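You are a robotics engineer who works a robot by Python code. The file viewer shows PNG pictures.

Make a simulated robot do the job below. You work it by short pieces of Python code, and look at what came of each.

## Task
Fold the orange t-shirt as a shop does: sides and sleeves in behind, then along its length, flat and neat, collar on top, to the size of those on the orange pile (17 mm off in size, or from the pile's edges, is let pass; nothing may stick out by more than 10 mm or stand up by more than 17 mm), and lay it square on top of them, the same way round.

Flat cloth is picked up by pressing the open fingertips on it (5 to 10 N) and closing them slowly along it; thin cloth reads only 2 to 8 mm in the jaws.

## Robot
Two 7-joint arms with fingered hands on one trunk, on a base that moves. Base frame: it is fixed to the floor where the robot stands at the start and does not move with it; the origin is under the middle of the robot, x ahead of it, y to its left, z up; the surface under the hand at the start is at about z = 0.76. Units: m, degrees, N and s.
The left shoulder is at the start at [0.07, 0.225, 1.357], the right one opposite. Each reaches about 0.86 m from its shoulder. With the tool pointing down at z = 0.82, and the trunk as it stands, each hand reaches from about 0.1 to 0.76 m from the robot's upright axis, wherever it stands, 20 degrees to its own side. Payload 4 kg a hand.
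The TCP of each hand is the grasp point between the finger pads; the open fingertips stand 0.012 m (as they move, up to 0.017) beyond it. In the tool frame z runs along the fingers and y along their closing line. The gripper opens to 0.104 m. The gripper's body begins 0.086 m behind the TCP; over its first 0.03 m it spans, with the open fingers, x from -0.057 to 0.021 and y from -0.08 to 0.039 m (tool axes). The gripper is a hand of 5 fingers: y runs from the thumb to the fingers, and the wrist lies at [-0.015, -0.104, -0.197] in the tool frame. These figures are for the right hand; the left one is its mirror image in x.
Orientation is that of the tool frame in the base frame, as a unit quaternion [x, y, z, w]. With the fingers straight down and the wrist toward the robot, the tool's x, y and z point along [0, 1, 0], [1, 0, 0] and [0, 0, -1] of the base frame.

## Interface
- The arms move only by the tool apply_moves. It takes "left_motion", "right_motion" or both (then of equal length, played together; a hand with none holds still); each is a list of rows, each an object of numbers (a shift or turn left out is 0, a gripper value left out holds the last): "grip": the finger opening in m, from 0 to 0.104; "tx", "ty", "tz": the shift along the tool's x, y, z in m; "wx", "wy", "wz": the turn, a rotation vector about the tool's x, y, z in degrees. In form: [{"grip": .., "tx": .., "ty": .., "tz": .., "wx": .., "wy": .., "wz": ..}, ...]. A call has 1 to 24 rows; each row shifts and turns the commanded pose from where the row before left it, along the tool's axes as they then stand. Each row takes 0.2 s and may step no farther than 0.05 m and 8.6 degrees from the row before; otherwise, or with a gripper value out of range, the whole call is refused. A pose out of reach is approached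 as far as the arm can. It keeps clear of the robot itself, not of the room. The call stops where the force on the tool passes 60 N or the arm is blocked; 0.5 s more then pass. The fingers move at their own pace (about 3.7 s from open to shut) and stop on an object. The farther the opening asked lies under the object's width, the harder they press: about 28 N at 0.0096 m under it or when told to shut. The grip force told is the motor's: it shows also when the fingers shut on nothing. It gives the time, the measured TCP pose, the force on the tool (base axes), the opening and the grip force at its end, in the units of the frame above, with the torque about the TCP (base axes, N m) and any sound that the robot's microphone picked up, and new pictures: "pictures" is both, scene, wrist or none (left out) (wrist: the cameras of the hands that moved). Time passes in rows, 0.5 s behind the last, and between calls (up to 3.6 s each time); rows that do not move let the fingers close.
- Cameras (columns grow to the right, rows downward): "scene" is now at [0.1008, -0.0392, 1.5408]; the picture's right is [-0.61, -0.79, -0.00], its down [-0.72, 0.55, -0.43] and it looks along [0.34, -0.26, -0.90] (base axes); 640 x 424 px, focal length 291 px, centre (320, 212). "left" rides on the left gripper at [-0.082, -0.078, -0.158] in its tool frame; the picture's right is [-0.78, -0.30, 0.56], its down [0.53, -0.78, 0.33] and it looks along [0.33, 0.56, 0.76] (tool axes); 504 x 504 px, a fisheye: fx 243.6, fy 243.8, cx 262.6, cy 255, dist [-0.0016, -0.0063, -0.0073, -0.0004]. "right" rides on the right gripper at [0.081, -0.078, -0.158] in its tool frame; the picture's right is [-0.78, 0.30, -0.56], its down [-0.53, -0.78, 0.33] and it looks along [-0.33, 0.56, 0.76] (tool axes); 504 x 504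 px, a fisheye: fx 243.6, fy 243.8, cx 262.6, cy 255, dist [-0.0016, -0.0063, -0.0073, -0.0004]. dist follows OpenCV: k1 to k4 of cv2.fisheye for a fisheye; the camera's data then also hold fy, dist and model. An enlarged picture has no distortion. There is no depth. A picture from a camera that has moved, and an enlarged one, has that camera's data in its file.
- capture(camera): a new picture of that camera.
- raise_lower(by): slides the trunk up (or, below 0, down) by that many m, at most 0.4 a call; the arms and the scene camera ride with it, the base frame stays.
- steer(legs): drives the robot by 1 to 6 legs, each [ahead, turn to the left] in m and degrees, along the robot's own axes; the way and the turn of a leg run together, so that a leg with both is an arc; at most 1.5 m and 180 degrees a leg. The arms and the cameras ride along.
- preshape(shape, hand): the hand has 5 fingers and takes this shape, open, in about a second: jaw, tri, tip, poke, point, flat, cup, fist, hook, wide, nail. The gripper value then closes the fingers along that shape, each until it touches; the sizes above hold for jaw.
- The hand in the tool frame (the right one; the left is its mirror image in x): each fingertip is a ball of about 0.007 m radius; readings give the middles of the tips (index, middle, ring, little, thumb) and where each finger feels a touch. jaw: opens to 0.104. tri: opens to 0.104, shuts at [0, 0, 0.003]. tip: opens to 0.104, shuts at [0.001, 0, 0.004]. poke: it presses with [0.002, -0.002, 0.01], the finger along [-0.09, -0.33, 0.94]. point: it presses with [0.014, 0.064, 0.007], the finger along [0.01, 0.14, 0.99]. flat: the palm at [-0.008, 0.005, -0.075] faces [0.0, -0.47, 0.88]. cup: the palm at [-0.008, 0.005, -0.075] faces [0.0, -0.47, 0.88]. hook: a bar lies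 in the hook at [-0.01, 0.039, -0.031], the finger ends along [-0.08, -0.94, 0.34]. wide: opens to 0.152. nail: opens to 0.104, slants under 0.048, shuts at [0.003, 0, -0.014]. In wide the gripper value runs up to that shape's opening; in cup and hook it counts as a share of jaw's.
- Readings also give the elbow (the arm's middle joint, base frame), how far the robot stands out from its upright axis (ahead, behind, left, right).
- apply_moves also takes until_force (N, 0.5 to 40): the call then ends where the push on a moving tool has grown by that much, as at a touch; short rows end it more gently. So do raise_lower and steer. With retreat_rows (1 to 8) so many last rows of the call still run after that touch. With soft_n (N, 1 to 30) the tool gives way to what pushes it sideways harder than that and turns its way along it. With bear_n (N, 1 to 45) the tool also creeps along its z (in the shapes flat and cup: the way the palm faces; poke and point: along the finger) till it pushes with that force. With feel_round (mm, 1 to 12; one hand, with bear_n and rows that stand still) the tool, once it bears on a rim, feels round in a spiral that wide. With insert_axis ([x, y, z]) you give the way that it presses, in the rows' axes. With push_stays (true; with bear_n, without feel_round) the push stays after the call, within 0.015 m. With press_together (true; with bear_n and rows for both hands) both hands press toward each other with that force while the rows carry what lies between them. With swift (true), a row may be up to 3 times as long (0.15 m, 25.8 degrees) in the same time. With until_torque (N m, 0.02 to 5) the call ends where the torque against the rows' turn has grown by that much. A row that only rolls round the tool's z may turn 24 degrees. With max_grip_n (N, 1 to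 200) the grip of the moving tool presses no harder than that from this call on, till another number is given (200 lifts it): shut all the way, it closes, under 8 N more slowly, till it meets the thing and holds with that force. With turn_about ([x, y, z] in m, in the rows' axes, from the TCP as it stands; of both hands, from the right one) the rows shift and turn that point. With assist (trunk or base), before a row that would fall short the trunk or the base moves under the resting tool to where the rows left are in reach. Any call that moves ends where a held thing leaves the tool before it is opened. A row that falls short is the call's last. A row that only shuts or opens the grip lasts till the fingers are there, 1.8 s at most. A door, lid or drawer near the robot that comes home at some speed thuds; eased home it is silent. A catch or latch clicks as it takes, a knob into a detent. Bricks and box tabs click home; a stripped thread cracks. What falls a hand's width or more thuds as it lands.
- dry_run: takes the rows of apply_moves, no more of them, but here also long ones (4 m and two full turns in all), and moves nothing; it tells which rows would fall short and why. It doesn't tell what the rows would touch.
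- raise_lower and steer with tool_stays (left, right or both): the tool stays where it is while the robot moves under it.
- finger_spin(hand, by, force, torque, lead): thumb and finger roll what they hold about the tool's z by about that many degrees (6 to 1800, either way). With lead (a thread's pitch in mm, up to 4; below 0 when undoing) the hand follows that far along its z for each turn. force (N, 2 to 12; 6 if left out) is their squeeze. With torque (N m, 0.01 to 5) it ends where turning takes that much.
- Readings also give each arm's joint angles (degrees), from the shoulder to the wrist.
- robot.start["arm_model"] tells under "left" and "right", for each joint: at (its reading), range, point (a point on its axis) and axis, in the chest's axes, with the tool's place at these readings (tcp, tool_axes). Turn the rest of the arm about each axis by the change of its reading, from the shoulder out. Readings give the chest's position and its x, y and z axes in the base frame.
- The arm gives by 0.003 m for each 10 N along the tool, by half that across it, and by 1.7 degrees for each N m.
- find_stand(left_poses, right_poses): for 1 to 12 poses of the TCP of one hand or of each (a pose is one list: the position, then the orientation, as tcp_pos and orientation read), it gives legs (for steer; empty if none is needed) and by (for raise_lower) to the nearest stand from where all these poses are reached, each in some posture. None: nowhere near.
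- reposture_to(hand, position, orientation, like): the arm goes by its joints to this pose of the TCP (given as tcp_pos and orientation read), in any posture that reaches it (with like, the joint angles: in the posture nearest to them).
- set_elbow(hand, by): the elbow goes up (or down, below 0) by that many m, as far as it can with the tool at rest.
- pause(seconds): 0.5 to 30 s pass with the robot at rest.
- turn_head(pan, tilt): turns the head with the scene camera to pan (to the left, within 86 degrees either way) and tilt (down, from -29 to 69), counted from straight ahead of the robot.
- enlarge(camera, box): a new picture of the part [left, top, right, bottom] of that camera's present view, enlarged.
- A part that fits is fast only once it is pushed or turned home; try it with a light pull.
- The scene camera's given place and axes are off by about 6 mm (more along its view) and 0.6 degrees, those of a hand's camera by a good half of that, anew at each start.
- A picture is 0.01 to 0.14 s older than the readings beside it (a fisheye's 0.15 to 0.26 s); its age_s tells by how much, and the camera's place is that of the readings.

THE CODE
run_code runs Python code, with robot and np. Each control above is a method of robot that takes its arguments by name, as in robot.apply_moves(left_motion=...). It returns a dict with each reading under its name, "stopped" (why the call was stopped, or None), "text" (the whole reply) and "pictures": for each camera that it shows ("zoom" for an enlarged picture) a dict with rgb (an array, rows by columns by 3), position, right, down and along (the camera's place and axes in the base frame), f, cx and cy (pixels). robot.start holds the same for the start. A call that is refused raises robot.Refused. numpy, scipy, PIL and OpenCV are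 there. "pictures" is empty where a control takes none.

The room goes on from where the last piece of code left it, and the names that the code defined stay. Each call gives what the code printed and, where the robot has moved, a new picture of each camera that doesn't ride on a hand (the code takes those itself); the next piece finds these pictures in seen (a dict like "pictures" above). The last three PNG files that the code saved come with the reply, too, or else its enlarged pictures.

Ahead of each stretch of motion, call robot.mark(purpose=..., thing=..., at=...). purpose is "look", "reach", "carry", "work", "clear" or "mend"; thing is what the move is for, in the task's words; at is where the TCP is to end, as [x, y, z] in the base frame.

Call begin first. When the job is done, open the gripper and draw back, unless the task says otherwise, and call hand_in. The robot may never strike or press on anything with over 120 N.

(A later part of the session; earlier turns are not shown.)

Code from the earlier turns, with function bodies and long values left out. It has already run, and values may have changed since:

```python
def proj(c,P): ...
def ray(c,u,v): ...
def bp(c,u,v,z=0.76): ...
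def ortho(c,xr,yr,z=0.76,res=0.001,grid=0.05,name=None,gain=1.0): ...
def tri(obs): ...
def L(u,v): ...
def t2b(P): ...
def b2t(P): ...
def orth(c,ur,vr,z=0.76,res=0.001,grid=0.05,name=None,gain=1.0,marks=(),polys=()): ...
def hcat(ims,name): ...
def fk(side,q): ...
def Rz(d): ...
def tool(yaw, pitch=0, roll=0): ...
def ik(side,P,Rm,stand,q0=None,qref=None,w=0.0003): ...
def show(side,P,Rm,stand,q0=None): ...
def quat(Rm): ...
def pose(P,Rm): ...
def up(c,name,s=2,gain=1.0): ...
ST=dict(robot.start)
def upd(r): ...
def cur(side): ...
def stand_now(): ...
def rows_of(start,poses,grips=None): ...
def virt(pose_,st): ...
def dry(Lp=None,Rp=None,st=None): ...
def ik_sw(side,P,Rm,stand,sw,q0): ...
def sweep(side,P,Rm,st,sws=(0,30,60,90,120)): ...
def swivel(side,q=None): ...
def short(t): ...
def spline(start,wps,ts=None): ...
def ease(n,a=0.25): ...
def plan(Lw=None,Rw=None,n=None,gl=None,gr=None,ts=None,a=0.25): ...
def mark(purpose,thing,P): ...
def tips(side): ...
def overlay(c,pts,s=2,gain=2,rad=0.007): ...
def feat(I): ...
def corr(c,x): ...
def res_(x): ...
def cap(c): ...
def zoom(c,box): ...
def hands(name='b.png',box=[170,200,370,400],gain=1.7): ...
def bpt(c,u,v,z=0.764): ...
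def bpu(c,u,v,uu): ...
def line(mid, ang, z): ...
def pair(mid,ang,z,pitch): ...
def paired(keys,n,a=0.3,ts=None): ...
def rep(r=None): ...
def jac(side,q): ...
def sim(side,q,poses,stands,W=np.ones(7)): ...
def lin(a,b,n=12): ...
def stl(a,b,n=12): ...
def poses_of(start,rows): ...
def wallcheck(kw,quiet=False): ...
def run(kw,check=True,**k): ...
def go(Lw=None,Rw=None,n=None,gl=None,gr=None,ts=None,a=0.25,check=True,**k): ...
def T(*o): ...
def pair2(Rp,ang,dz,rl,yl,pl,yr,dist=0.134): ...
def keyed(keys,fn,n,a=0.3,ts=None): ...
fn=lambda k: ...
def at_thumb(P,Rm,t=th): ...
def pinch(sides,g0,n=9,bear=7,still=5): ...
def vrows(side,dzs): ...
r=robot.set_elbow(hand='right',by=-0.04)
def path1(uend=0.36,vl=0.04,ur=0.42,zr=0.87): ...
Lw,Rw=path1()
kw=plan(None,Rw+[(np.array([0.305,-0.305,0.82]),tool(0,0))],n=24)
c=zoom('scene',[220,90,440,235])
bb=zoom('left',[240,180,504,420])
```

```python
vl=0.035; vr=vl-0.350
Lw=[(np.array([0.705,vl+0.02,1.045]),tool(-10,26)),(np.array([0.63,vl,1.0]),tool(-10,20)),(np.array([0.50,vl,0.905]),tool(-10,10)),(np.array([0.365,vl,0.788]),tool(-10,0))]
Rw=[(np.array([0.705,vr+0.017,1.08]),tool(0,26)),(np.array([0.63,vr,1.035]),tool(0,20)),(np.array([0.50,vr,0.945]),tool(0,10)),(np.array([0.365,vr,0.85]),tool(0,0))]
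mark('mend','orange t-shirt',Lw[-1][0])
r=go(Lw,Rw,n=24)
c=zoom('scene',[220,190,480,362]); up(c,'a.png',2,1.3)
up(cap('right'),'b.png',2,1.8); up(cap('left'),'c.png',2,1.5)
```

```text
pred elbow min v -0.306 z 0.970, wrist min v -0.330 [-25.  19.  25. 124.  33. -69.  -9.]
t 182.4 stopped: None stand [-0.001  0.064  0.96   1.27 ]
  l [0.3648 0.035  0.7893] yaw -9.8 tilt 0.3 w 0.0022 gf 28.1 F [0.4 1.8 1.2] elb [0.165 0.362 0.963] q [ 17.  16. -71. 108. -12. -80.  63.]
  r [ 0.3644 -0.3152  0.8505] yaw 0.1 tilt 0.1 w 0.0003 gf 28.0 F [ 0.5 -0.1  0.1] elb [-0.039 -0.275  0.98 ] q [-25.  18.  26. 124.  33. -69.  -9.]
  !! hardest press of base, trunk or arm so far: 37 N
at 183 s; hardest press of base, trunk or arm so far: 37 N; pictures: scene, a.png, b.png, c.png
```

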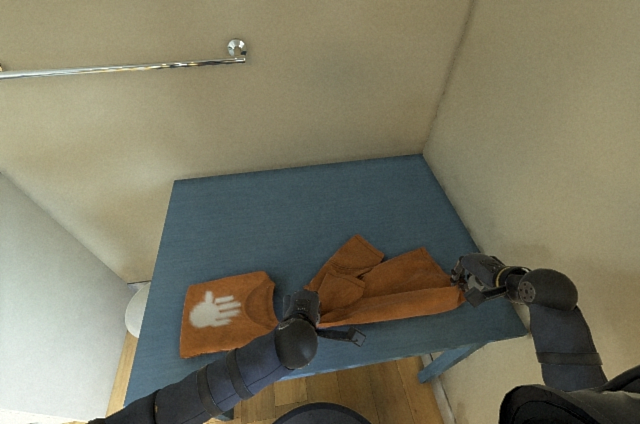

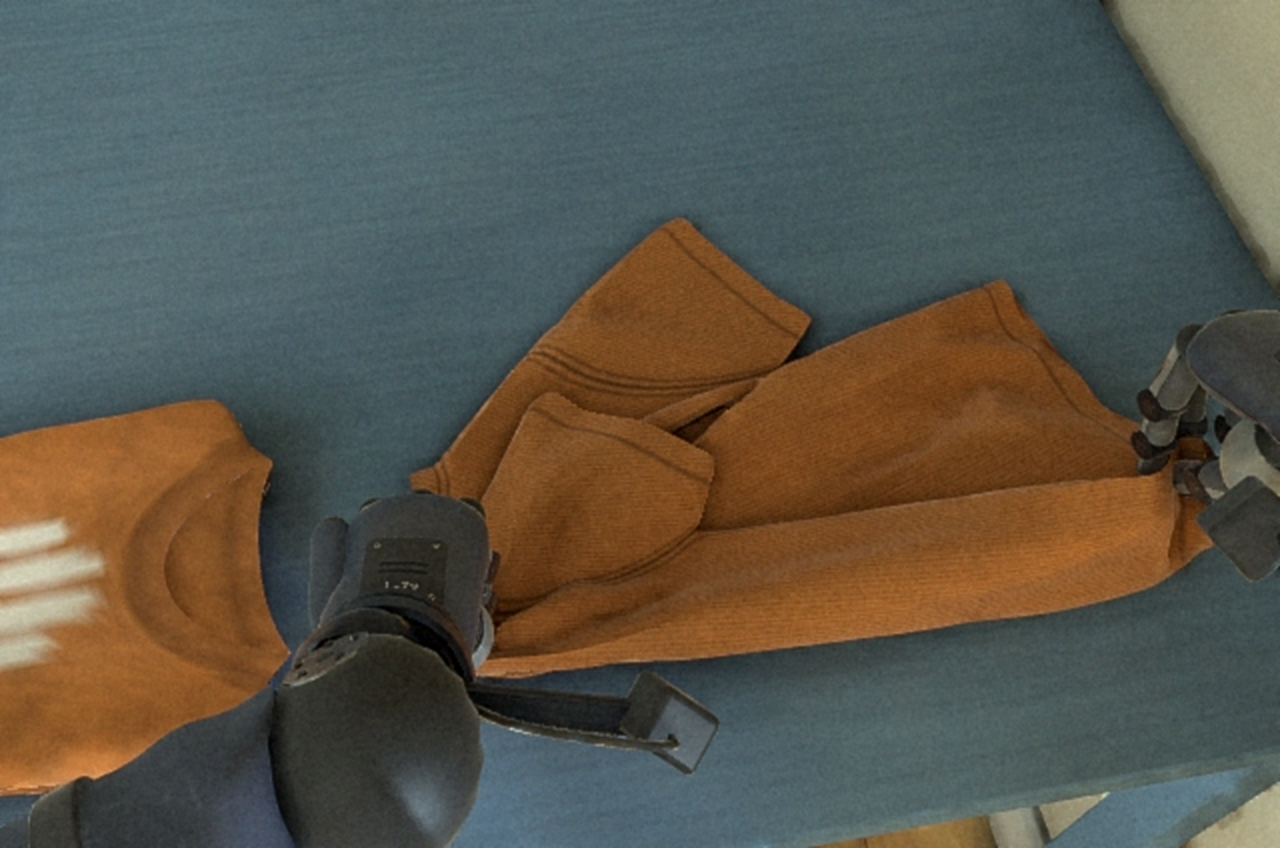

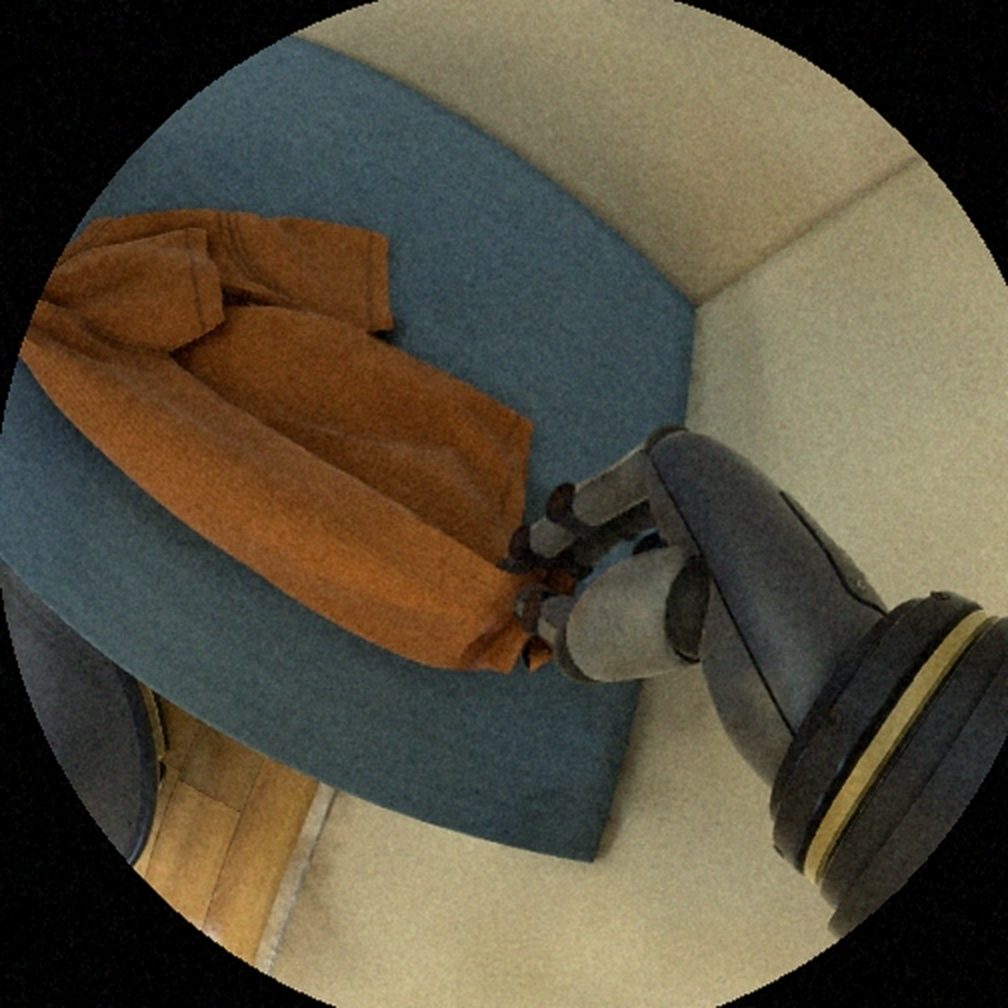

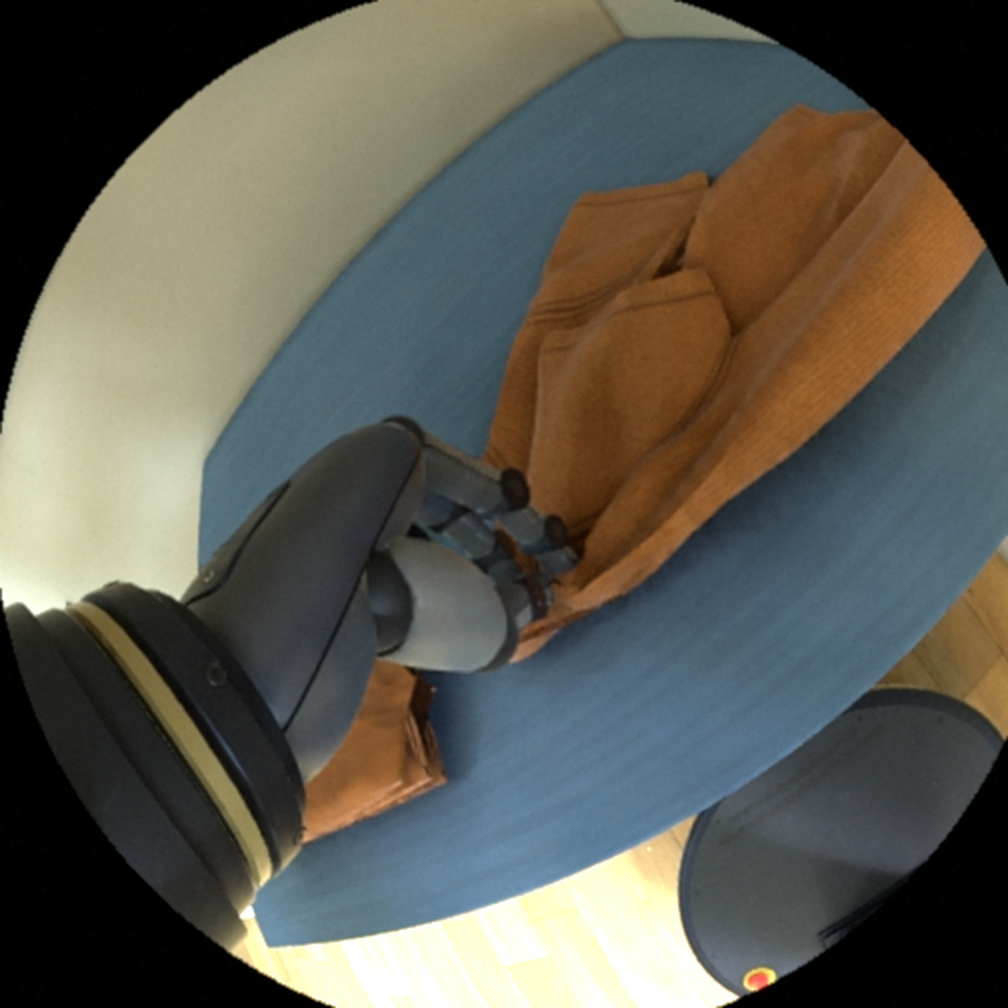

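```python
o=orth(c,(0.28,0.72),(-0.40,0.16),0.764,0.0004,0.05,'a.png',1.3)
for n,p in (('cuffB top',(680,218)),('cuffB low',(811,318)),('armpit B?',(765,376)),('armhole B top',(535,352)),('collar B',(412,477)),('hem far',(1002,281))):
    print(n,bpt(c,p[0]/2,p[1]/2,0.764))
bb=zoom('left',[230,40,400,210]); up(bb,'b.png',2,1.5)
```

```text
cuffB top [ 0.6043 -0.1431  0.764 ]
cuffB low [ 0.5237 -0.201   0.764 ]
armpit B? [ 0.4913 -0.1643  0.764 ]
armhole B top [ 0.5265 -0.0395  0.764 ]
collar B [0.4619 0.0387 0.764 ]
hem far [ 0.5305 -0.3197  0.764 ]
at 183 s; hardest press of base, trunk or arm so far: 37 N; pictures: a.png, b.png
```

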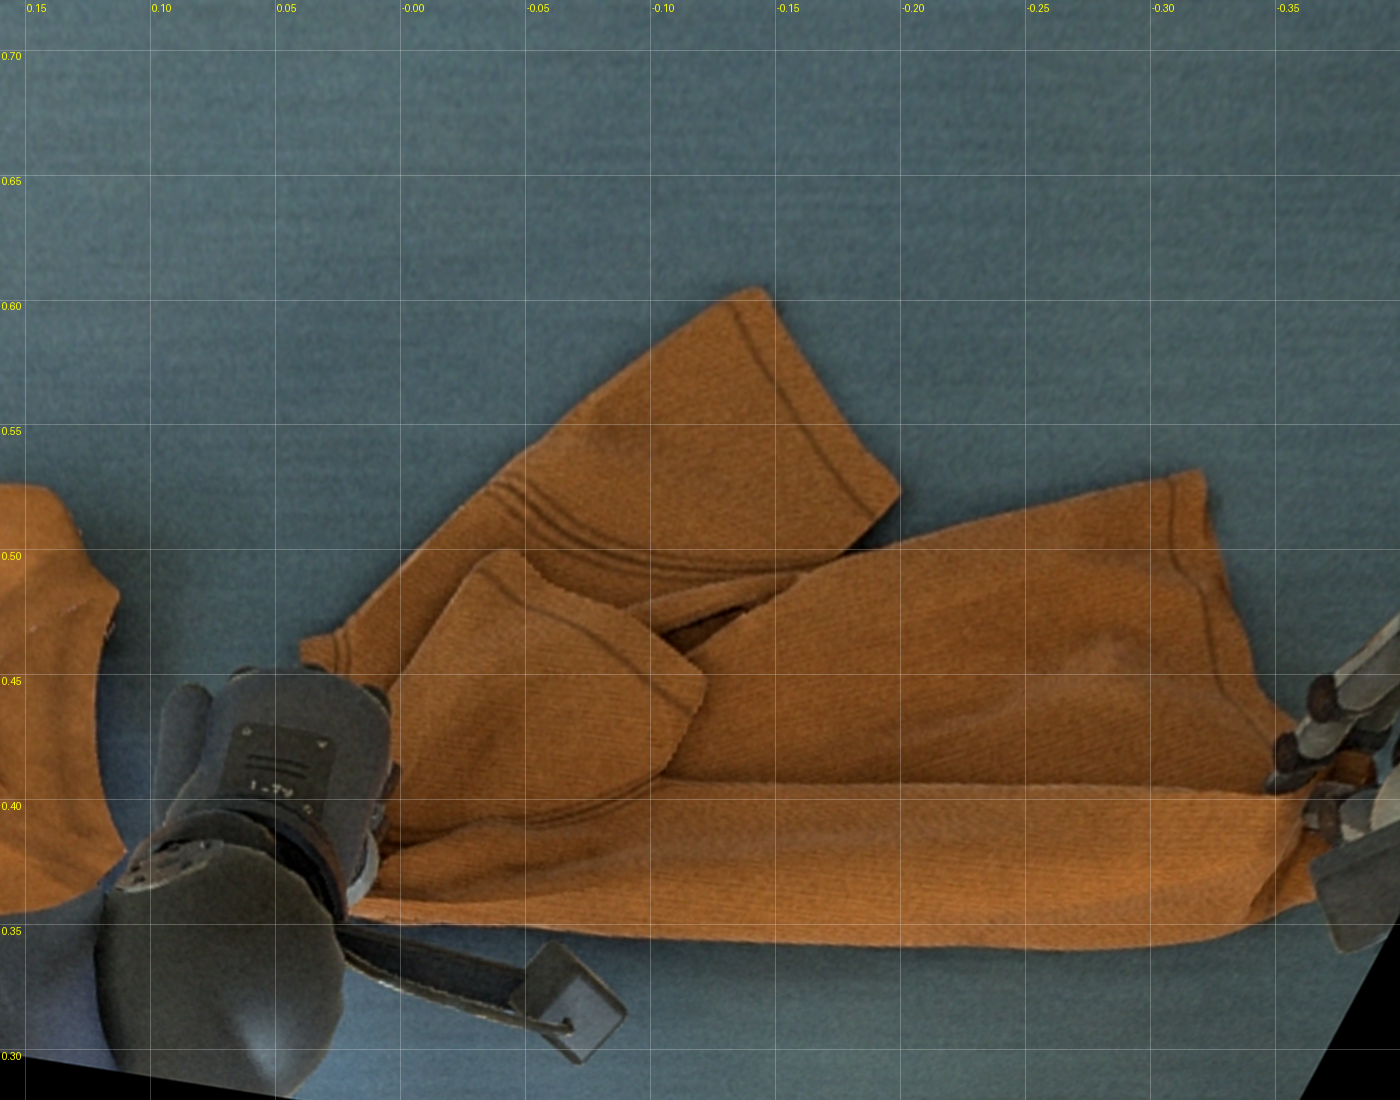

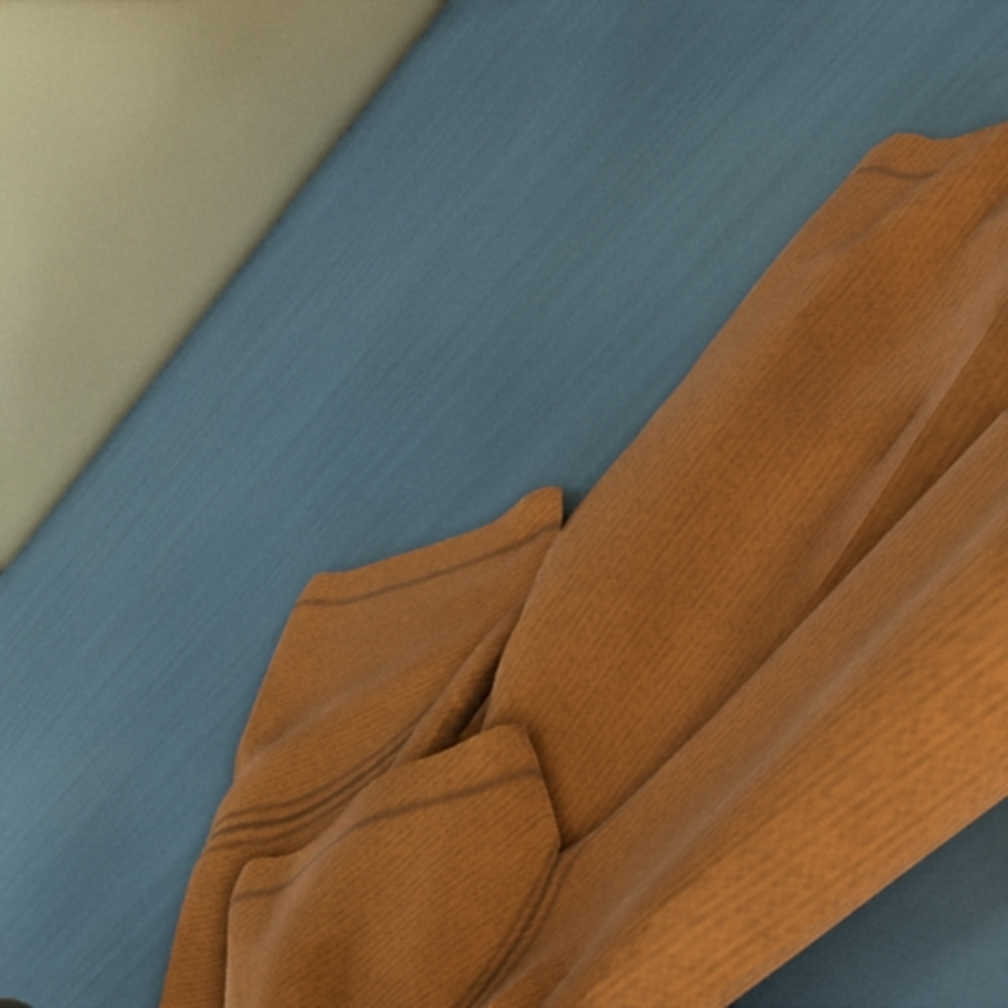

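```python
Pc=np.array([0.563,-0.170,0.772]); Rc=tool(-54,0)
Lw=[(np.array([0.368,0.037,0.84]),tool(-12,0)),(np.array([0.47,-0.07,0.86]),tool(-35,0)),(Pc+[0,0,0.04],Rc),(Pc,Rc),(np.array([0.66,-0.035,0.79]),tool(-30,10))]
kw=plan(Lw,None,n=24); print(robot.dry_run(**kw)['text'][:400])
for st in ((0.0,0.064,1,1.27),(0.0,0.064,1,1.21)):
    print(st); sweep('left',Pc,Rc,st); sweep('left',np.array([0.66,-0.035,0.79]),tool(-30,10),st)
print(swivel('left'))
```

```text
left hand would fall short: row 14, 15, 16 (row 14: the arm would meet the robot's body; short by 0.018 m and 2.0 degrees; another posture of the arm reaches the last pose; with assist the robot looks for a place from which the rows are in reach)
left fingertips at the last pose, as now bent (base frame): [[0.603, -0.272, 0.786], [0.625, -0.26, 0.785], [0.633, -0.243, 0.789], [0.645, -0.234, 0.801
(0.0, 0.064, 1, 1.27)
   l 0 [  56.  -31. -106.    8.   95.  -23.  -19.] e 0.004 [0.29 0.11 1.11] margin -8
   l 30 [  59.  -33. -142.    8.  135.  -21.  -22.] e 0.004 [0.29 0.11 1.12] margin -10
   l 60 [  60.  -34. -172.    9.  170.  -19.  -27.] e 0.004 [0.29 0.11 1.12] margin -25
   l 90 [  60.  -35.  176.    9. -175.  -19.  -30.] e 0.004 [0.29 0.1  1.12] margin -29
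   l 120 [  60.  -35.  177.    9. -176.  -19.  -30.] e 0.004 [0.29 0.1  1.12] margin -30
   l 0 [ 40. -19. -21.  36.   4. -33.  -6.] e 0.000 [0.28 0.18 1.04] margin 4
   l 30 [ 45. -11. -48.  36.  17. -31.  12.] e 0.000 [0.3  0.22 1.05] margin 12
   l 60 [ 53.  -7. -76.  36.  30. -27.  30.] e 0.000 [0.33 0.24 1.08] margin 16
   l 90 [  62.   -7. -103.   36.   41.  -21.   50.] e 0.000 [0.35 0.24 1.11] margin 16
   l 120 [  70.  -11. -131.   36.   48.  -14.   72.] e 0.000 [0.36 0.22 1.15] margin 12
(0.0, 0.064, 1, 1.21)
   l 0 [ 45. -31. -27.  31.  12. -48. -20.] e 0.000 [0.28 0.12 1.02] margin -8
   l 30 [ 50. -25. -54.  31.  33. -45.  -9.] e 0.000 [0.3  0.14 1.03] margin -2
   l 60 [ 58. -22. -80.  31.  56. -39.  -1.] e 0.000 [0.32 0.15 1.05] margin 1
   l 90 [  66.  -22. -106.   31.   80.  -31.    5.] e 0.000 [0.34 0.15 1.09] margin 1
   l 120 [  74.  -26. -132.   31.  111.  -23.    3.] e 0.000 [0.34 0.14 1.12] margin -3
   l 0 [ 37. -18. -22.  52.   3. -46.  -5.] e 0.000 [0.27 0.19 0.97] margin 5
   l 30 [ 45.  -7. -47.  52.  17. -43.  14.] e 0.000 [0.3  0.24 0.99] margin 16
   l 60 [ 56.  -1. -74.  52.  29. -38.  33.] e 0.000 [0.34 0.27 1.03] margin 22
   l 90 [  68.   -1. -101.   52.   40.  -30.   53.] e 0.000 [0.37 0.27 1.08] margin 22
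   l 120 [  80.   -6. -128.   52.   46.  -21.   76.] e 0.000 [0.39 0.25 1.14] margin 17
29.816055363432152
at 183 s; hardest press of base, trunk or arm so far: 37 N; pictures: scene
```

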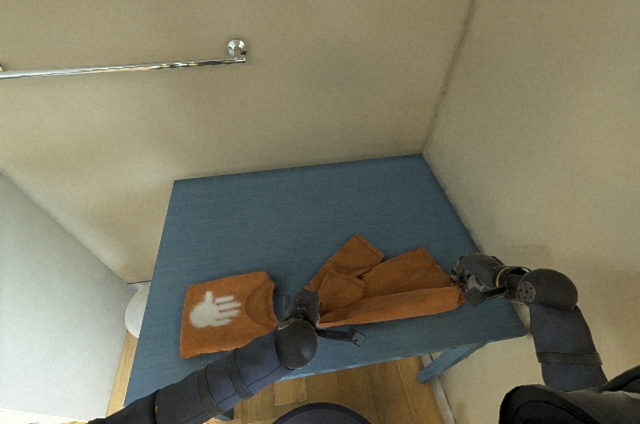

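```python
for st in ((0.0,0.064,1,1.27),(0.0,0.064,1,1.22)):
  for yaw in (38,15):
    print(st,yaw); sweep('left',np.array([0.566,-0.085,0.772]),tool(yaw,0),st)
  print('end'); sweep('left',np.array([0.665,-0.0,0.79]),tool(20,10),st)
Pc=np.array([0.566,-0.085,0.772]); Rc=tool(30,0)
Lw=[(np.array([0.368,0.037,0.84]),tool(-8,0)),(np.array([0.47,-0.03,0.86]),tool(12,0)),(Pc+[0,0,0.04],Rc),(Pc,Rc),(np.array([0.665,0.0,0.79]),tool(20,10))]
kw=plan(Lw,None,n=24); print(robot.dry_run(**kw)['text'][:300])
```

```text
(0.0, 0.064, 1, 1.27) 38
   l 0 [  50.  -43.   58.    8. -126.  -57.  100.] e 0.005 [0.27 0.08 1.12] margin -20
   l 30 [  49.  -43.   44.    7. -113.  -58.  100.] e 0.005 [0.27 0.08 1.12] margin -20
   l 60 [ 49. -41.   8.   6. -77. -60. 100.] e 0.005 [0.27 0.08 1.12] margin -18
   l 90 [ 49. -39. -25.   5. -44. -61. 102.] e 0.005 [0.27 0.08 1.12] margin -16
   l 120 [ 51. -38. -55.   5. -14. -62. 103.] e 0.005 [0.27 0.08 1.12] margin -15
(0.0, 0.064, 1, 1.27) 15
   l 0 [ 38. -32. -34.  28. -36. -61.  73.] e 0.000 [0.25 0.11 1.06] margin -9
   l 30 [ 44. -27. -61.  28. -11. -64.  81.] e 0.000 [0.27 0.13 1.07] margin -4
   l 60 [ 51. -25. -86.  28.  14. -64.  89.] e 0.000 [0.3  0.14 1.09] margin -2
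   l 90 [  59.  -26. -112.   28.   40.  -60.   97.] e 0.000 [0.31 0.13 1.11] margin -3
   l 120 [  65.  -30. -138.   28.   66.  -54.  102.] e 0.000 [0.32 0.12 1.14] margin -7
end
   l 0 [  53.  -33.   44.    7. -118.  -44.   85.] e 0.000 [0.3  0.12 1.11] margin -10
   l 30 [  54.  -33.   44.    7. -117.  -44.   85.] e 0.000 [0.31 0.12 1.11] margin -10
   l 60 [  54.  -33.   43.    7. -116.  -44.   86.] e 0.000 [0.31 0.12 1.11] margin -10
   l 90 [  53.  -33.   28.    7. -101.  -45.   85.] e 0.000 [0.31 0.12 1.11] margin -10
   l 120 [ 53. -31.   3.   7. -77. -46.  85.] e 0.000 [0.31 0.12 1.11] margin -8
(0.0, 0.064, 1, 1.22) 38
   l 0 [ 54. -41. -32.   7. -33. -71.  98.] e 0.000 [0.28 0.07 1.09] margin -18
   l 30 [ 54. -41. -28.   7. -37. -71.  98.] e 0.000 [0.28 0.07 1.09] margin -18
   l 60 [ 54. -41. -28.   7. -37. -71.  98.] e 0.000 [0.28 0.07 1.09] margin -18
   l 90 [ 54. -41. -28.   7. -37. -71.  98.] e 0.000 [0.28 0.07 1.09] margin -18
   l 120 [ 54. -41. -28.   7. -37. -71.  98.] e 0.000 [0.28 0.07 1.09] margin -18
(0.0, 0.064, 1, 1.22) 15
   l 0 [ 34. -30. -36.  44. -33. -71.  66.] e 0.000 [0.24 0.12 1.  ] margin -7
   l 30 [ 43. -23. -60.  44.  -9. -75.  77.] e 0.000 [0.28 0.15 1.01] margin 0
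   l 60 [ 54. -19. -84.  44.  16. -74.  89.] e 0.000 [0.32 0.17 1.04] margin 4
   l 90 [  66.  -20. -108.   44.   40.  -69.  100.] e 0.000 [0.34 0.16 1.09] margin 3
   l 120 [  76.  -26. -132.   44.   64.  -60.  107.] e 0.000 [0.35 0.14 1.14] margin -3
end
   l 0 [ 42. -26. -26.  36. -43. -61.  68.] e 0.000 [0.28 0.14 1.02] margin -3
   l 30 [ 48. -19. -52.  36. -19. -66.  78.] e 0.000 [0.31 0.17 1.03] margin 4
   l 60 [ 57. -15. -78.  36.   6. -67.  88.] e 0.000 [0.33 0.19 1.05] margin 8
   l 90 [  66.  -15. -104.   36.   30.  -64.   98.] e 0.000 [0.35 0.19 1.09] margin 8
   l 120 [  74.  -19. -131.   36.   55.  -58.  106.] e 0.000 [0.36 0.17 1.13] margin 4
left hand would fall short: row 13, 14, 15, 16 (row 13: the arm would meet the robot's body; short by 0.01 m and 1.0 degrees; the last pose is in reach with the trunk moved by -0.15 m; with assist the robot looks for a place from which the rows are in reach)
left fingertips at the last pose, as now
at 183 s; hardest press of base, trunk or arm so far: 37 N; pictures: scene
```

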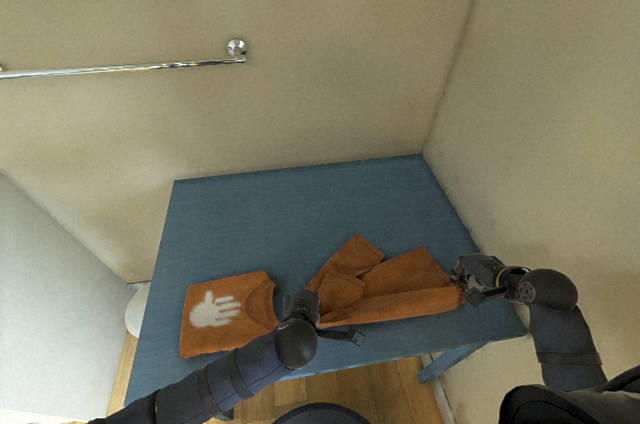

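```python
st0=stand_now()
qr=np.array(ST['right_joint angles'],float); Pr,Rr=cur('right')
for st in ((0.0,0.064,-12,1.22),(0.0,0.064,-16,1.22)):
    print('==',st)
    sweep('left',np.array([0.563,-0.170,0.772]),tool(-54,0),st)
    print(' right'); sweep('right',np.array([0.32,-0.315,0.83]),tool(0,0),st)
    print(sim('right',qr,[(Pr,Rr)]*20,stl(st0,st,20)))
```

```text
== (0.0, 0.064, -12, 1.22)
   l 0 [ 34. -17. -24.  56.   9. -57. -15.] e 0.000 [0.28 0.13 0.97] margin 6
   l 30 [ 42.  -6. -49.  56.  26. -53.   1.] e 0.000 [0.33 0.17 0.99] margin 17
   l 60 [ 54.  -0. -75.  56.  42. -45.  17.] e 0.000 [0.38 0.19 1.03] margin 23
   l 90 [  68.    0. -102.   56.   57.  -34.   31.] e 0.000 [0.41 0.19 1.09] margin 23
   l 120 [  80.   -5. -128.   56.   72.  -21.   45.] e 0.000 [0.42 0.16 1.15] margin 18
 right
   r 0 [ -7.  -4.  27. 128.  22. -90. -33.] e 0.000 [ 0.   -0.15  0.89] margin 16
   r 30 [-17.  21.  14. 128.  31. -77.  -9.] e 0.000 [-0.07 -0.27  0.92] margin 16
   r 60 [-20.  47.   1. 128.  34. -62.  16.] e 0.000 [-0.09 -0.39  1.  ] margin 16
   r 90 [-11.  72. -22. 128.  29. -47.  45.] e 0.000 [-0.05 -0.48  1.11] margin 16
   r 120 [ 102.   76. -148.  128.   11.  -37.   84.] e 0.000 [ 0.04 -0.5   1.22] margin -1
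(array([ -6.2418,  21.572 ,   9.4824, 124.2537,  29.8229, -81.9432,  -6.0065]), array([[-0.0374, -0.2754,  0.9764],
       [-0.0367, -0.2763,  0.9728],
       [-0.0359, -0.2772,  0.9692],
       [-0.0351, -0.278 ,  0.9657],
       [-0.0342, -0.2789,  0.9622],
       [-0.0333, -0.2797,  0.9587],
       [-0.0324, -0.2805,  0.9552],
       [-0.0315, -0.2813,  0.9518],
       [-0.0305, -0.2821,  0.9484],
       [-0.0294, -0.2829,  0.9451],
       [-0.0284, -0.2836,  0.9418],
       [-0.0273, -0.2843,  0.9386],
       [-0.0261, -0.285 ,  0.9354],
       [-0.025 , -0.2857,  0.9322],
       [-0.0238, -0.2864,  0.9291],
       [-0.0226, -0.287 ,  0.926 ],
       [-0.0214, -0.2876,  0.923 ],
       [-0.0201, -0.2882,  0.92  ],
       [-0.0189, -0.2888,  0.9171],
       [-0.0176, -0.2893,  0.9142]]))
== (0.0, 0.064, -16, 1.22)
   l 0 [ 31. -14. -21.  62.   9. -60. -15.] e 0.000 [0.28 0.13 0.96] margin 9
   l 30 [ 40.  -2. -46.  62.  25. -55.   3.] e 0.000 [0.34 0.18 0.98] margin 21
   l 60 [ 53.   6. -73.  62.  40. -47.  20.] e 0.000 [0.39 0.2  1.02] margin 29
   l 90 [  67.    7. -101.   62.   53.  -35.   37.] e 0.000 [0.43 0.2  1.09] margin 30
   l 120 [  81.    1. -128.   62.   63.  -22.   55.] e 0.000 [0.44 0.16 1.16] margin 19
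 right
   r 0 [ -6.  -2.  21. 126.  21. -89. -31.] e 0.000 [-0.01 -0.16  0.89] margin 18
   r 30 [-12.  23.   7. 126.  31. -77.  -7.] e 0.000 [-0.07 -0.29  0.92] margin 18
   r 60 [-11.  49.  -9. 126.  34. -62.  18.] e 0.000 [-0.09 -0.4   1.  ] margin 18
   r 90 [ 13.  72. -46. 126.  29. -47.  47.] e 0.000 [-0.04 -0.48  1.11] margin 18
   r 120 [  99.   69. -144.  126.   13.  -37.   85.] e 0.000 [ 0.04 -0.5   1.22] margin 3
(array([ -1.507 ,  20.2375,   4.0712, 121.8382,  28.2988, -82.7849,  -6.7658]), array([[-0.0373, -0.2755,  0.976 ],
       [-0.0365, -0.2763,  0.972 ],
       [-0.0356, -0.2772,  0.9681],
       [-0.0347, -0.278 ,  0.9642],
       [-0.0337, -0.2788,  0.9603],
       [-0.0327, -0.2796,  0.9566],
       [-0.0316, -0.2803,  0.9528],
       [-0.0305, -0.281 ,  0.9492],
       [-0.0294, -0.2816,  0.9456],
       [-0.0282, -0.2822,  0.9421],
       [-0.027 , -0.2828,  0.9386],
       [-0.0258, -0.2833,  0.9352],
       [-0.0245, -0.2838,  0.9319],
       [-0.0233, -0.2842,  0.9286],
       [-0.022 , -0.2845,  0.9254],
       [-0.0207, -0.2849,  0.9223],
       [-0.0193, -0.2851,  0.9193],
       [-0.018 , -0.2854,  0.9163],
       [-0.0166, -0.2855,  0.9134],
       [-0.0153, -0.2857,  0.9106]]))
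at 183 s; hardest press of base, trunk or arm so far: 37 N; pictures: none, as the robot has not moved
```

```python
P,R=cur('left')
mark('mend','far sleeve of the orange t-shirt',np.array([0.563,-0.170,0.812]))
kw=plan([(P+[0,0,-0.003],R)],None,n=3)
for i,row in enumerate(kw['left_motion']): row['grip']=0.012*(i+1)
r=robot.apply_moves(**kw); rep(r)
r=go([(P+[0.003,0,0.04],R),(np.array([0.43,0.03,0.90]),tool(-25,0))],None,n=8,gl=0.042)
r=robot.steer(legs=[[0,-14]],tool_stays='right'); rep(r)
r=robot.raise_lower(by=-0.05,tool_stays='right'); rep(r)
c=zoom('scene',[130,200,410,385]); up(c,'a.png',2,1.3)
o=orth(c,(0.28,0.72),(-0.40,0.16),0.764,0.0004,0.05,'b.png',1.3)
```

```text
t 184.6 stopped: None stand [-0.001  0.064  0.96   1.27 ]
  l [0.3649 0.0349 0.7861] yaw -9.8 tilt 0.3 w 0.0328 gf 0.1 F [0.7 2.2 1.8] elb [0.164 0.361 0.962] q [ 17.  16. -71. 107. -12. -80.  64.]
  r [ 0.3644 -0.3153  0.8507] yaw 0.1 tilt 0.1 w 0.0003 gf 27.9 F [ 0.5 -0.5  0.2] elb [-0.039 -0.275  0.98 ] q [-25.  18.  26. 124.  33. -69.  -9.]
  !! hardest press of base, trunk or arm so far: 37 N
t 186.7 stopped: None stand [-0.001  0.064  0.96   1.269]
  l [0.4303 0.0302 0.8997] yaw -25.1 tilt 0.5 w 0.0392 gf 0.2 F [1.5 1.8 0.6] elb [0.243 0.365 1.001] q [ 32.  16. -63. 114.  12. -85.  44.]
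  r [ 0.3645 -0.3151  0.8504] yaw 0.1 tilt 0.1 w 0.0003 gf 27.5 F [ 0.6 -0.7  1.2] elb [-0.038 -0.274  0.979] q [-25.  18.  26. 124.  33. -69.  -9.]
  !! hardest press of base, trunk or arm so far: 37 N
t 189.7 stopped: None stand [ -0.001   0.064 -13.043   1.27 ]
  l [ 0.4094 -0.073   0.8998] yaw -39.2 tilt 0.6 w 0.0392 gf 0.0 F [0.3 1.7 0.1] elb [0.308 0.297 1.001] q [ 32.  16. -63. 114.  12. -85.  43.]
  r [ 0.3647 -0.3151  0.8508] yaw -0.1 tilt 0.2 w 0.0003 gf 27.8 F [-1.2 -0.2 -1.7] elb [-0.03  -0.269  0.957] q [ -8.  18.   7. 118.  27. -74. -10.]
  !! hardest press of base, trunk or arm so far: 37 N
t 191.1 stopped: None stand [ -0.001   0.064 -13.01    1.22 ]
  l [ 0.4099 -0.0732  0.8505] yaw -39.2 tilt 0.6 w 0.0392 gf 0.0 F [1.1 1.6 2.2] elb [0.307 0.296 0.951] q [ 32.  16. -63. 114.  12. -85.  43.]
  r [ 0.3649 -0.3151  0.8518] yaw -0.1 tilt 0.2 w 0.0003 gf 27.8 F [-0.7  0.2  0.4] elb [-0.013 -0.284  0.911] q [ -4.  20.   8. 124.  29. -83.  -7.]
  !! hardest press of base, trunk or arm so far: 37 N
at 191 s; hardest press of base, trunk or arm so far: 37 N; pictures: scene, a.png, b.png
```

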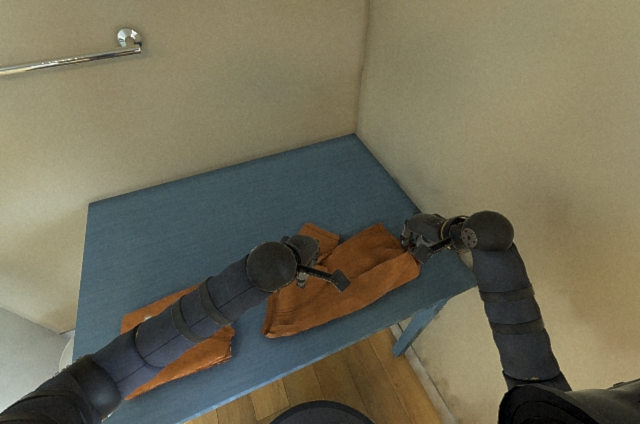

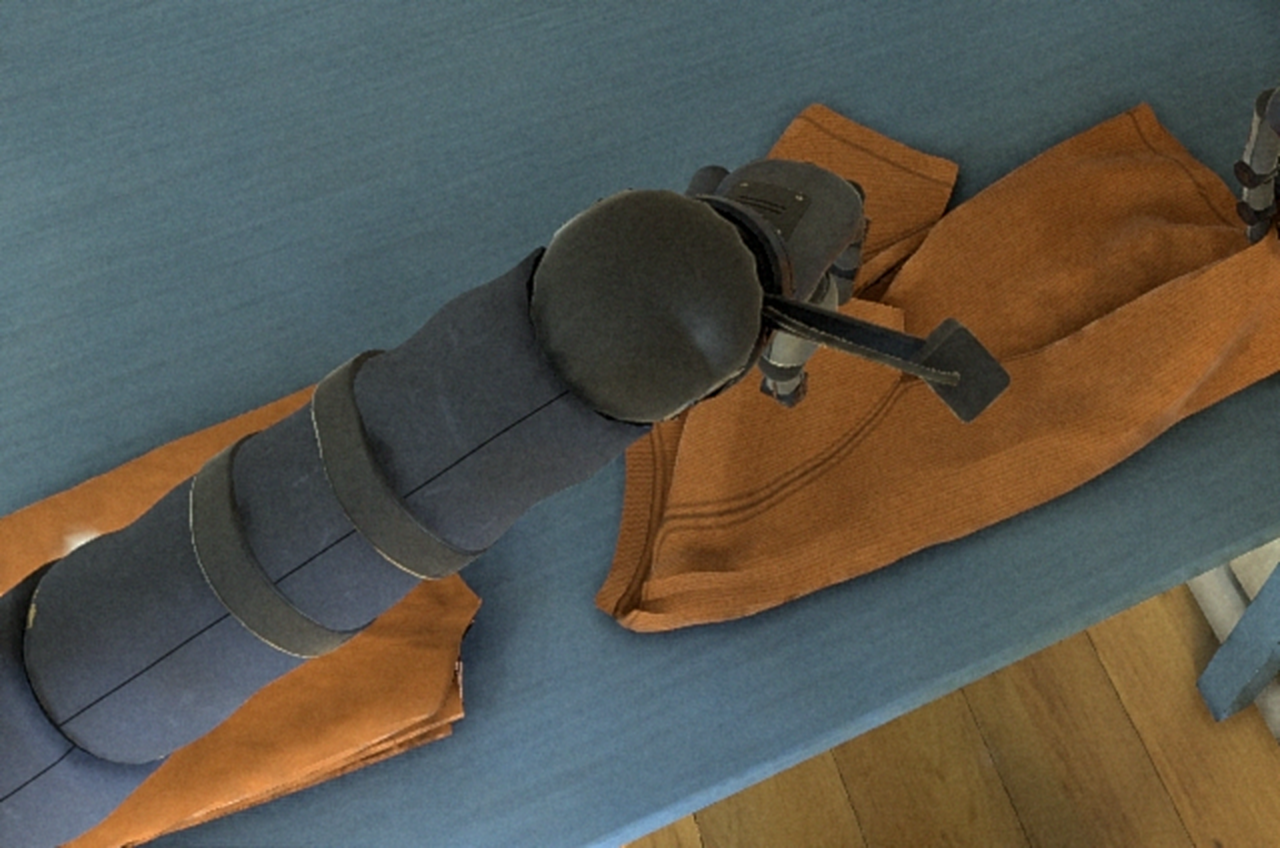

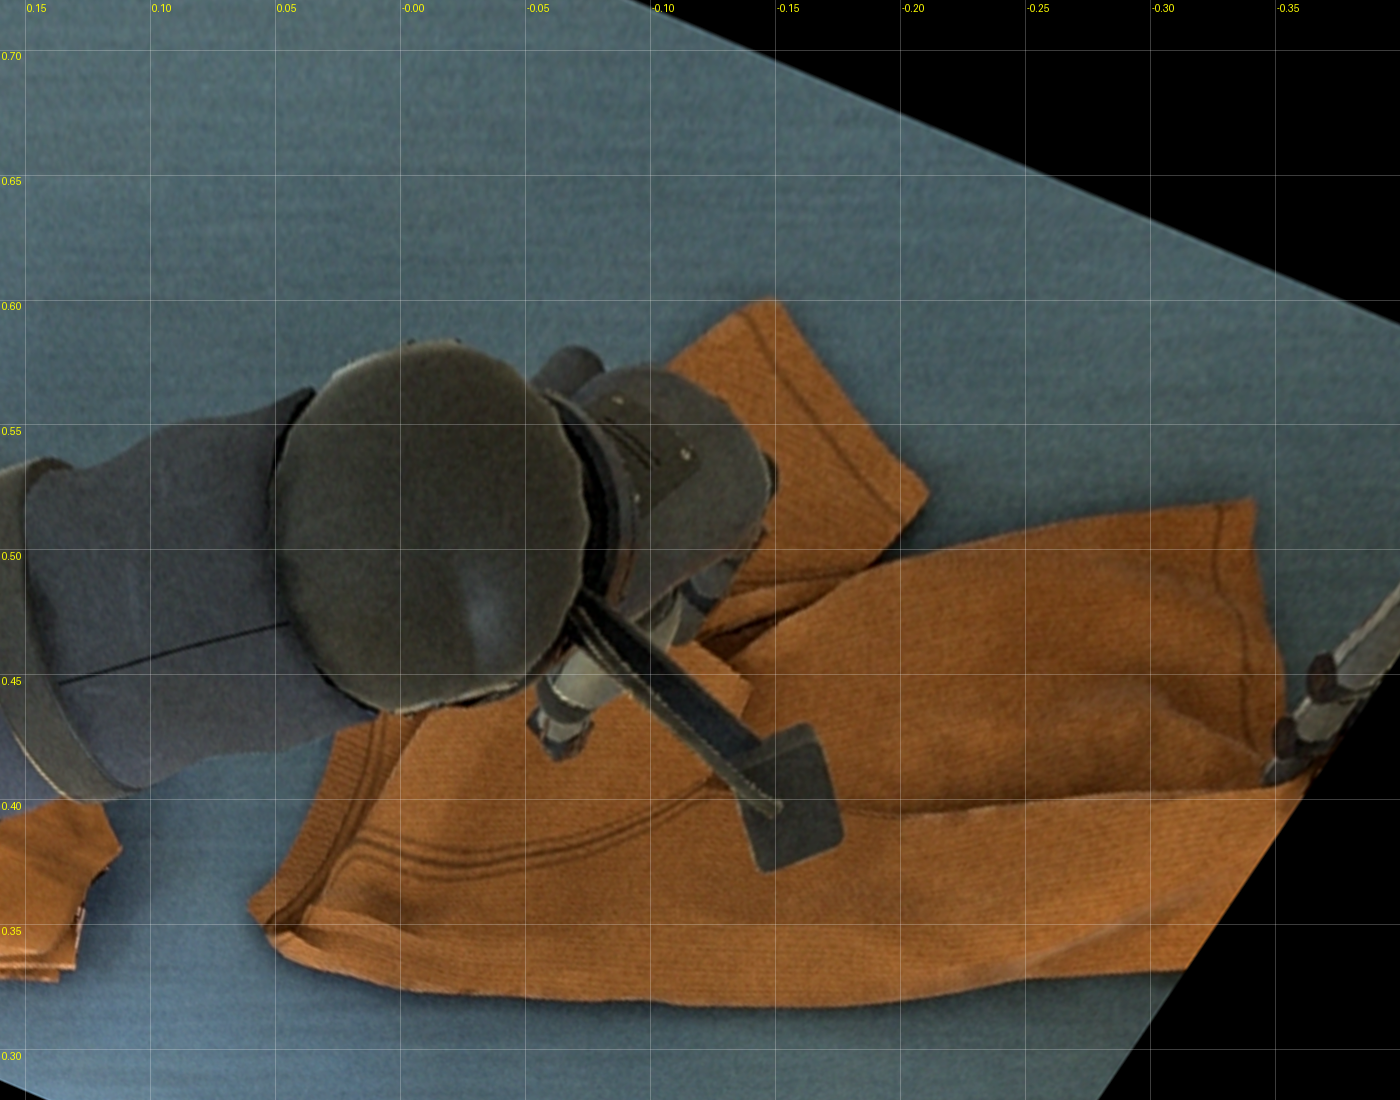

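```python
Pc=np.array([0.564,-0.176,0.776]); Rc=tool(-52,0)
mark('mend','far sleeve of the orange t-shirt',Pc)
r=go([(np.array([0.535,-0.155,0.84]),tool(-50,0)),(Pc+[0,0,0.02],Rc),(Pc,Rc)],None,n=10,gl=0.042)
r=pinch(['left'],0.042)
bb=zoom('left',[190,190,370,370]); up(bb,'a.png',2,1.6)
a=zoom('right',[60,60,330,380]); up(a,'b.png',2,1.8)
```

```text
t 193.5 stopped: None stand [ -0.001   0.063 -13.015   1.219]
  l [ 0.5632 -0.1757  0.7756] yaw -51.9 tilt 0.3 w 0.0392 gf 0.1 F [0.4 1.6 1.6] elb [0.357 0.185 1.007] q [ 48.  -2. -63.  57.  33. -50.  14.]
  r [ 0.365  -0.3151  0.8513] yaw -0.1 tilt 0.2 w 0.0003 gf 28.4 F [-1.4  0.2 -0.1] elb [-0.013 -0.284  0.91 ] q [ -4.  20.   8. 124.  29. -83.  -7.]
  !! hardest press of base, trunk or arm so far: 37 N
t 198.0 stopped: None stand [ -0.002   0.064 -13.023   1.219]
  l [ 0.5625 -0.1773  0.7718] yaw -52.0 tilt 0.5 w 0.0034 gf 28.2 F [-2.   1.6  7.4] elb [0.356 0.182 1.006] q [ 48.  -2. -63.  56.  33. -49.  14.]
  r [ 0.3639 -0.3148  0.8517] yaw -0.1 tilt 0.1 w 0.0003 gf 28.1 F [-0.6 -1.2  0.4] elb [-0.013 -0.284  0.91 ] q [ -4.  20.   8. 124.  29. -83.  -7.]
  !! hardest press of base, trunk or arm so far: 37 N
   left [[-0.0078, 0.0074, 0.0031], [0.0108, 0.0092, 0.0027], [0.0281, 0.0055, 0.001], [0.0431, 0.0068, -0.0117], [0.0001, 0.0042, -0.0024]]
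at 199 s; hardest press of base, trunk or arm so far: 37 N; pictures: scene, a.png, b.png
```

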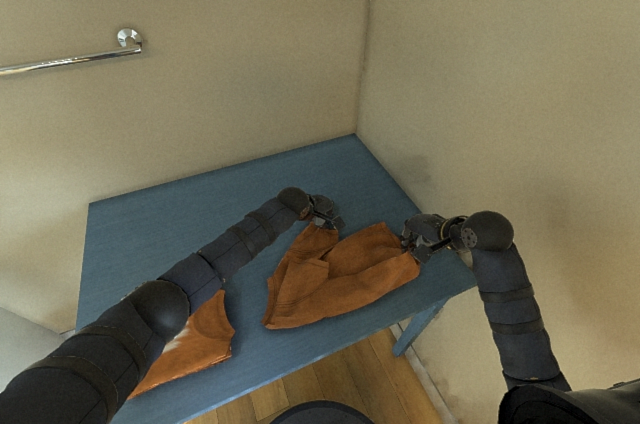

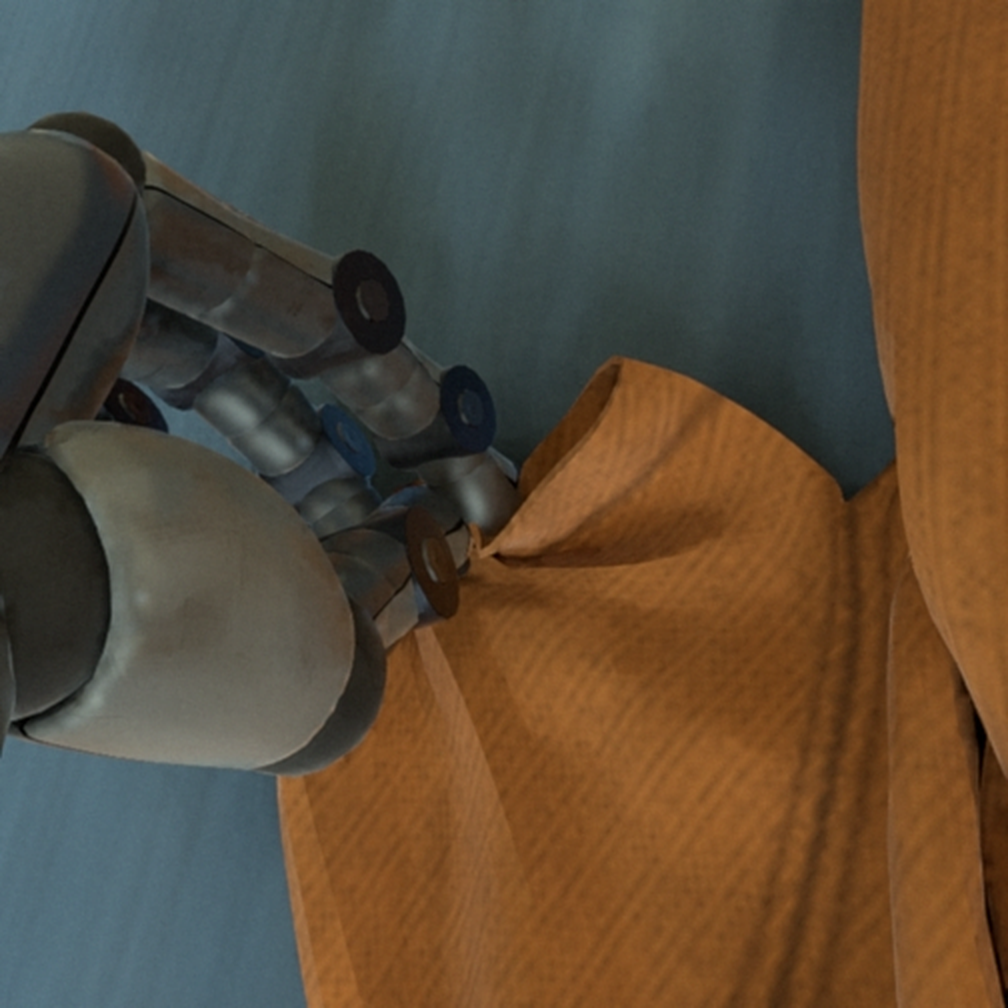

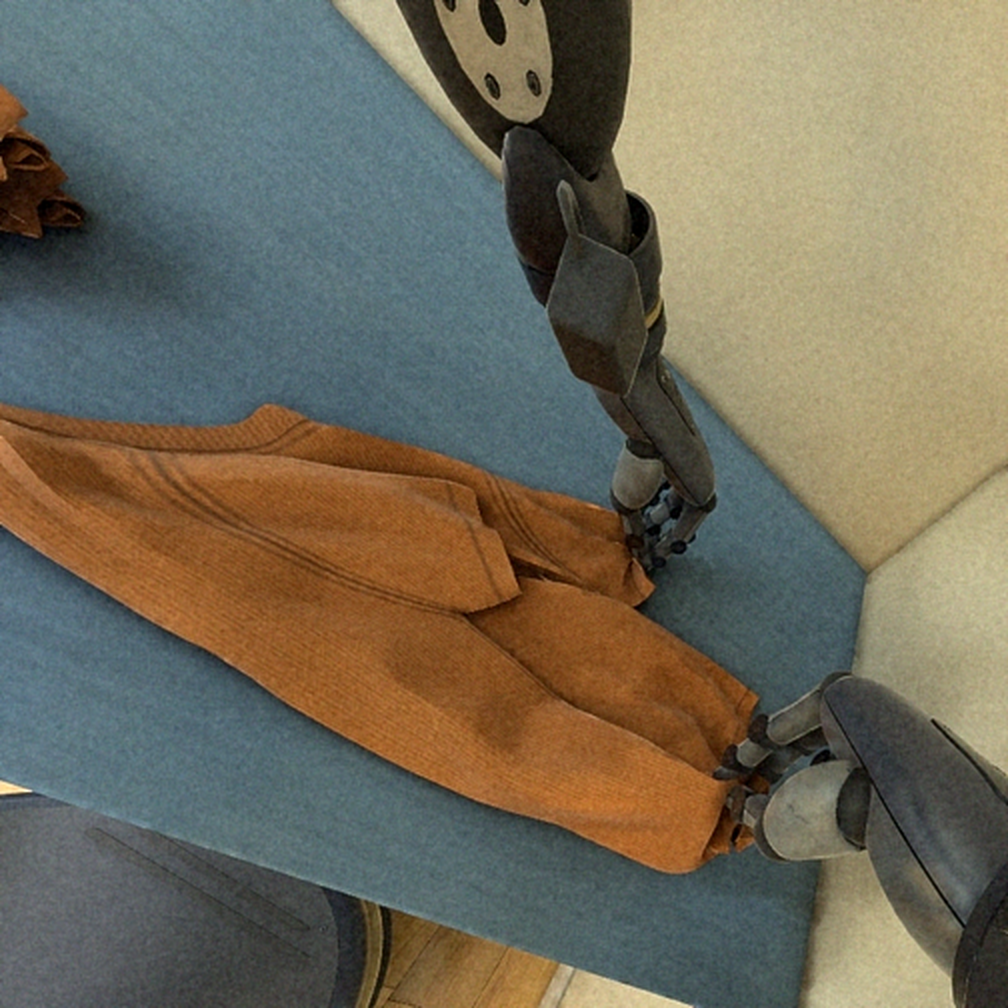

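```python
P1=np.array([0.628,-0.100,0.795])
mark('mend','far sleeve of the orange t-shirt',P1)
r=go([(np.array([0.575,-0.165,0.79]),tool(-50,0)),(P1,tool(-40,0))],None,n=14)
a=zoom('right',[60,60,330,380]); up(a,'a.png',2,1.8)
a=zoom('right',[200,240,320,370]); up(a,'b.png',2,2.0)
c=zoom('scene',[240,160,450,340]); up(c,'c.png',2,1.3)
```

```text
t 201.9 stopped: None stand [ -0.001   0.063 -13.015   1.22 ]
  l [ 0.6285 -0.0988  0.7909] yaw -40.2 tilt 0.6 w 0.0008 gf 27.9 F [-0.5 -0.1  1.2] elb [0.378 0.23  1.02 ] q [ 51.   7. -62.  60.  33. -52.  22.]
  r [ 0.3653 -0.3148  0.851 ] yaw -0.1 tilt 0.2 w 0.0003 gf 28.1 F [1.1 0.6 1.2] elb [-0.013 -0.283  0.911] q [ -4.  20.   8. 124.  29. -83.  -7.]
  !! hardest press of base, trunk or arm so far: 37 N
at 204 s; hardest press of base, trunk or arm so far: 37 N; pictures: scene, a.png, b.png, c.png
```

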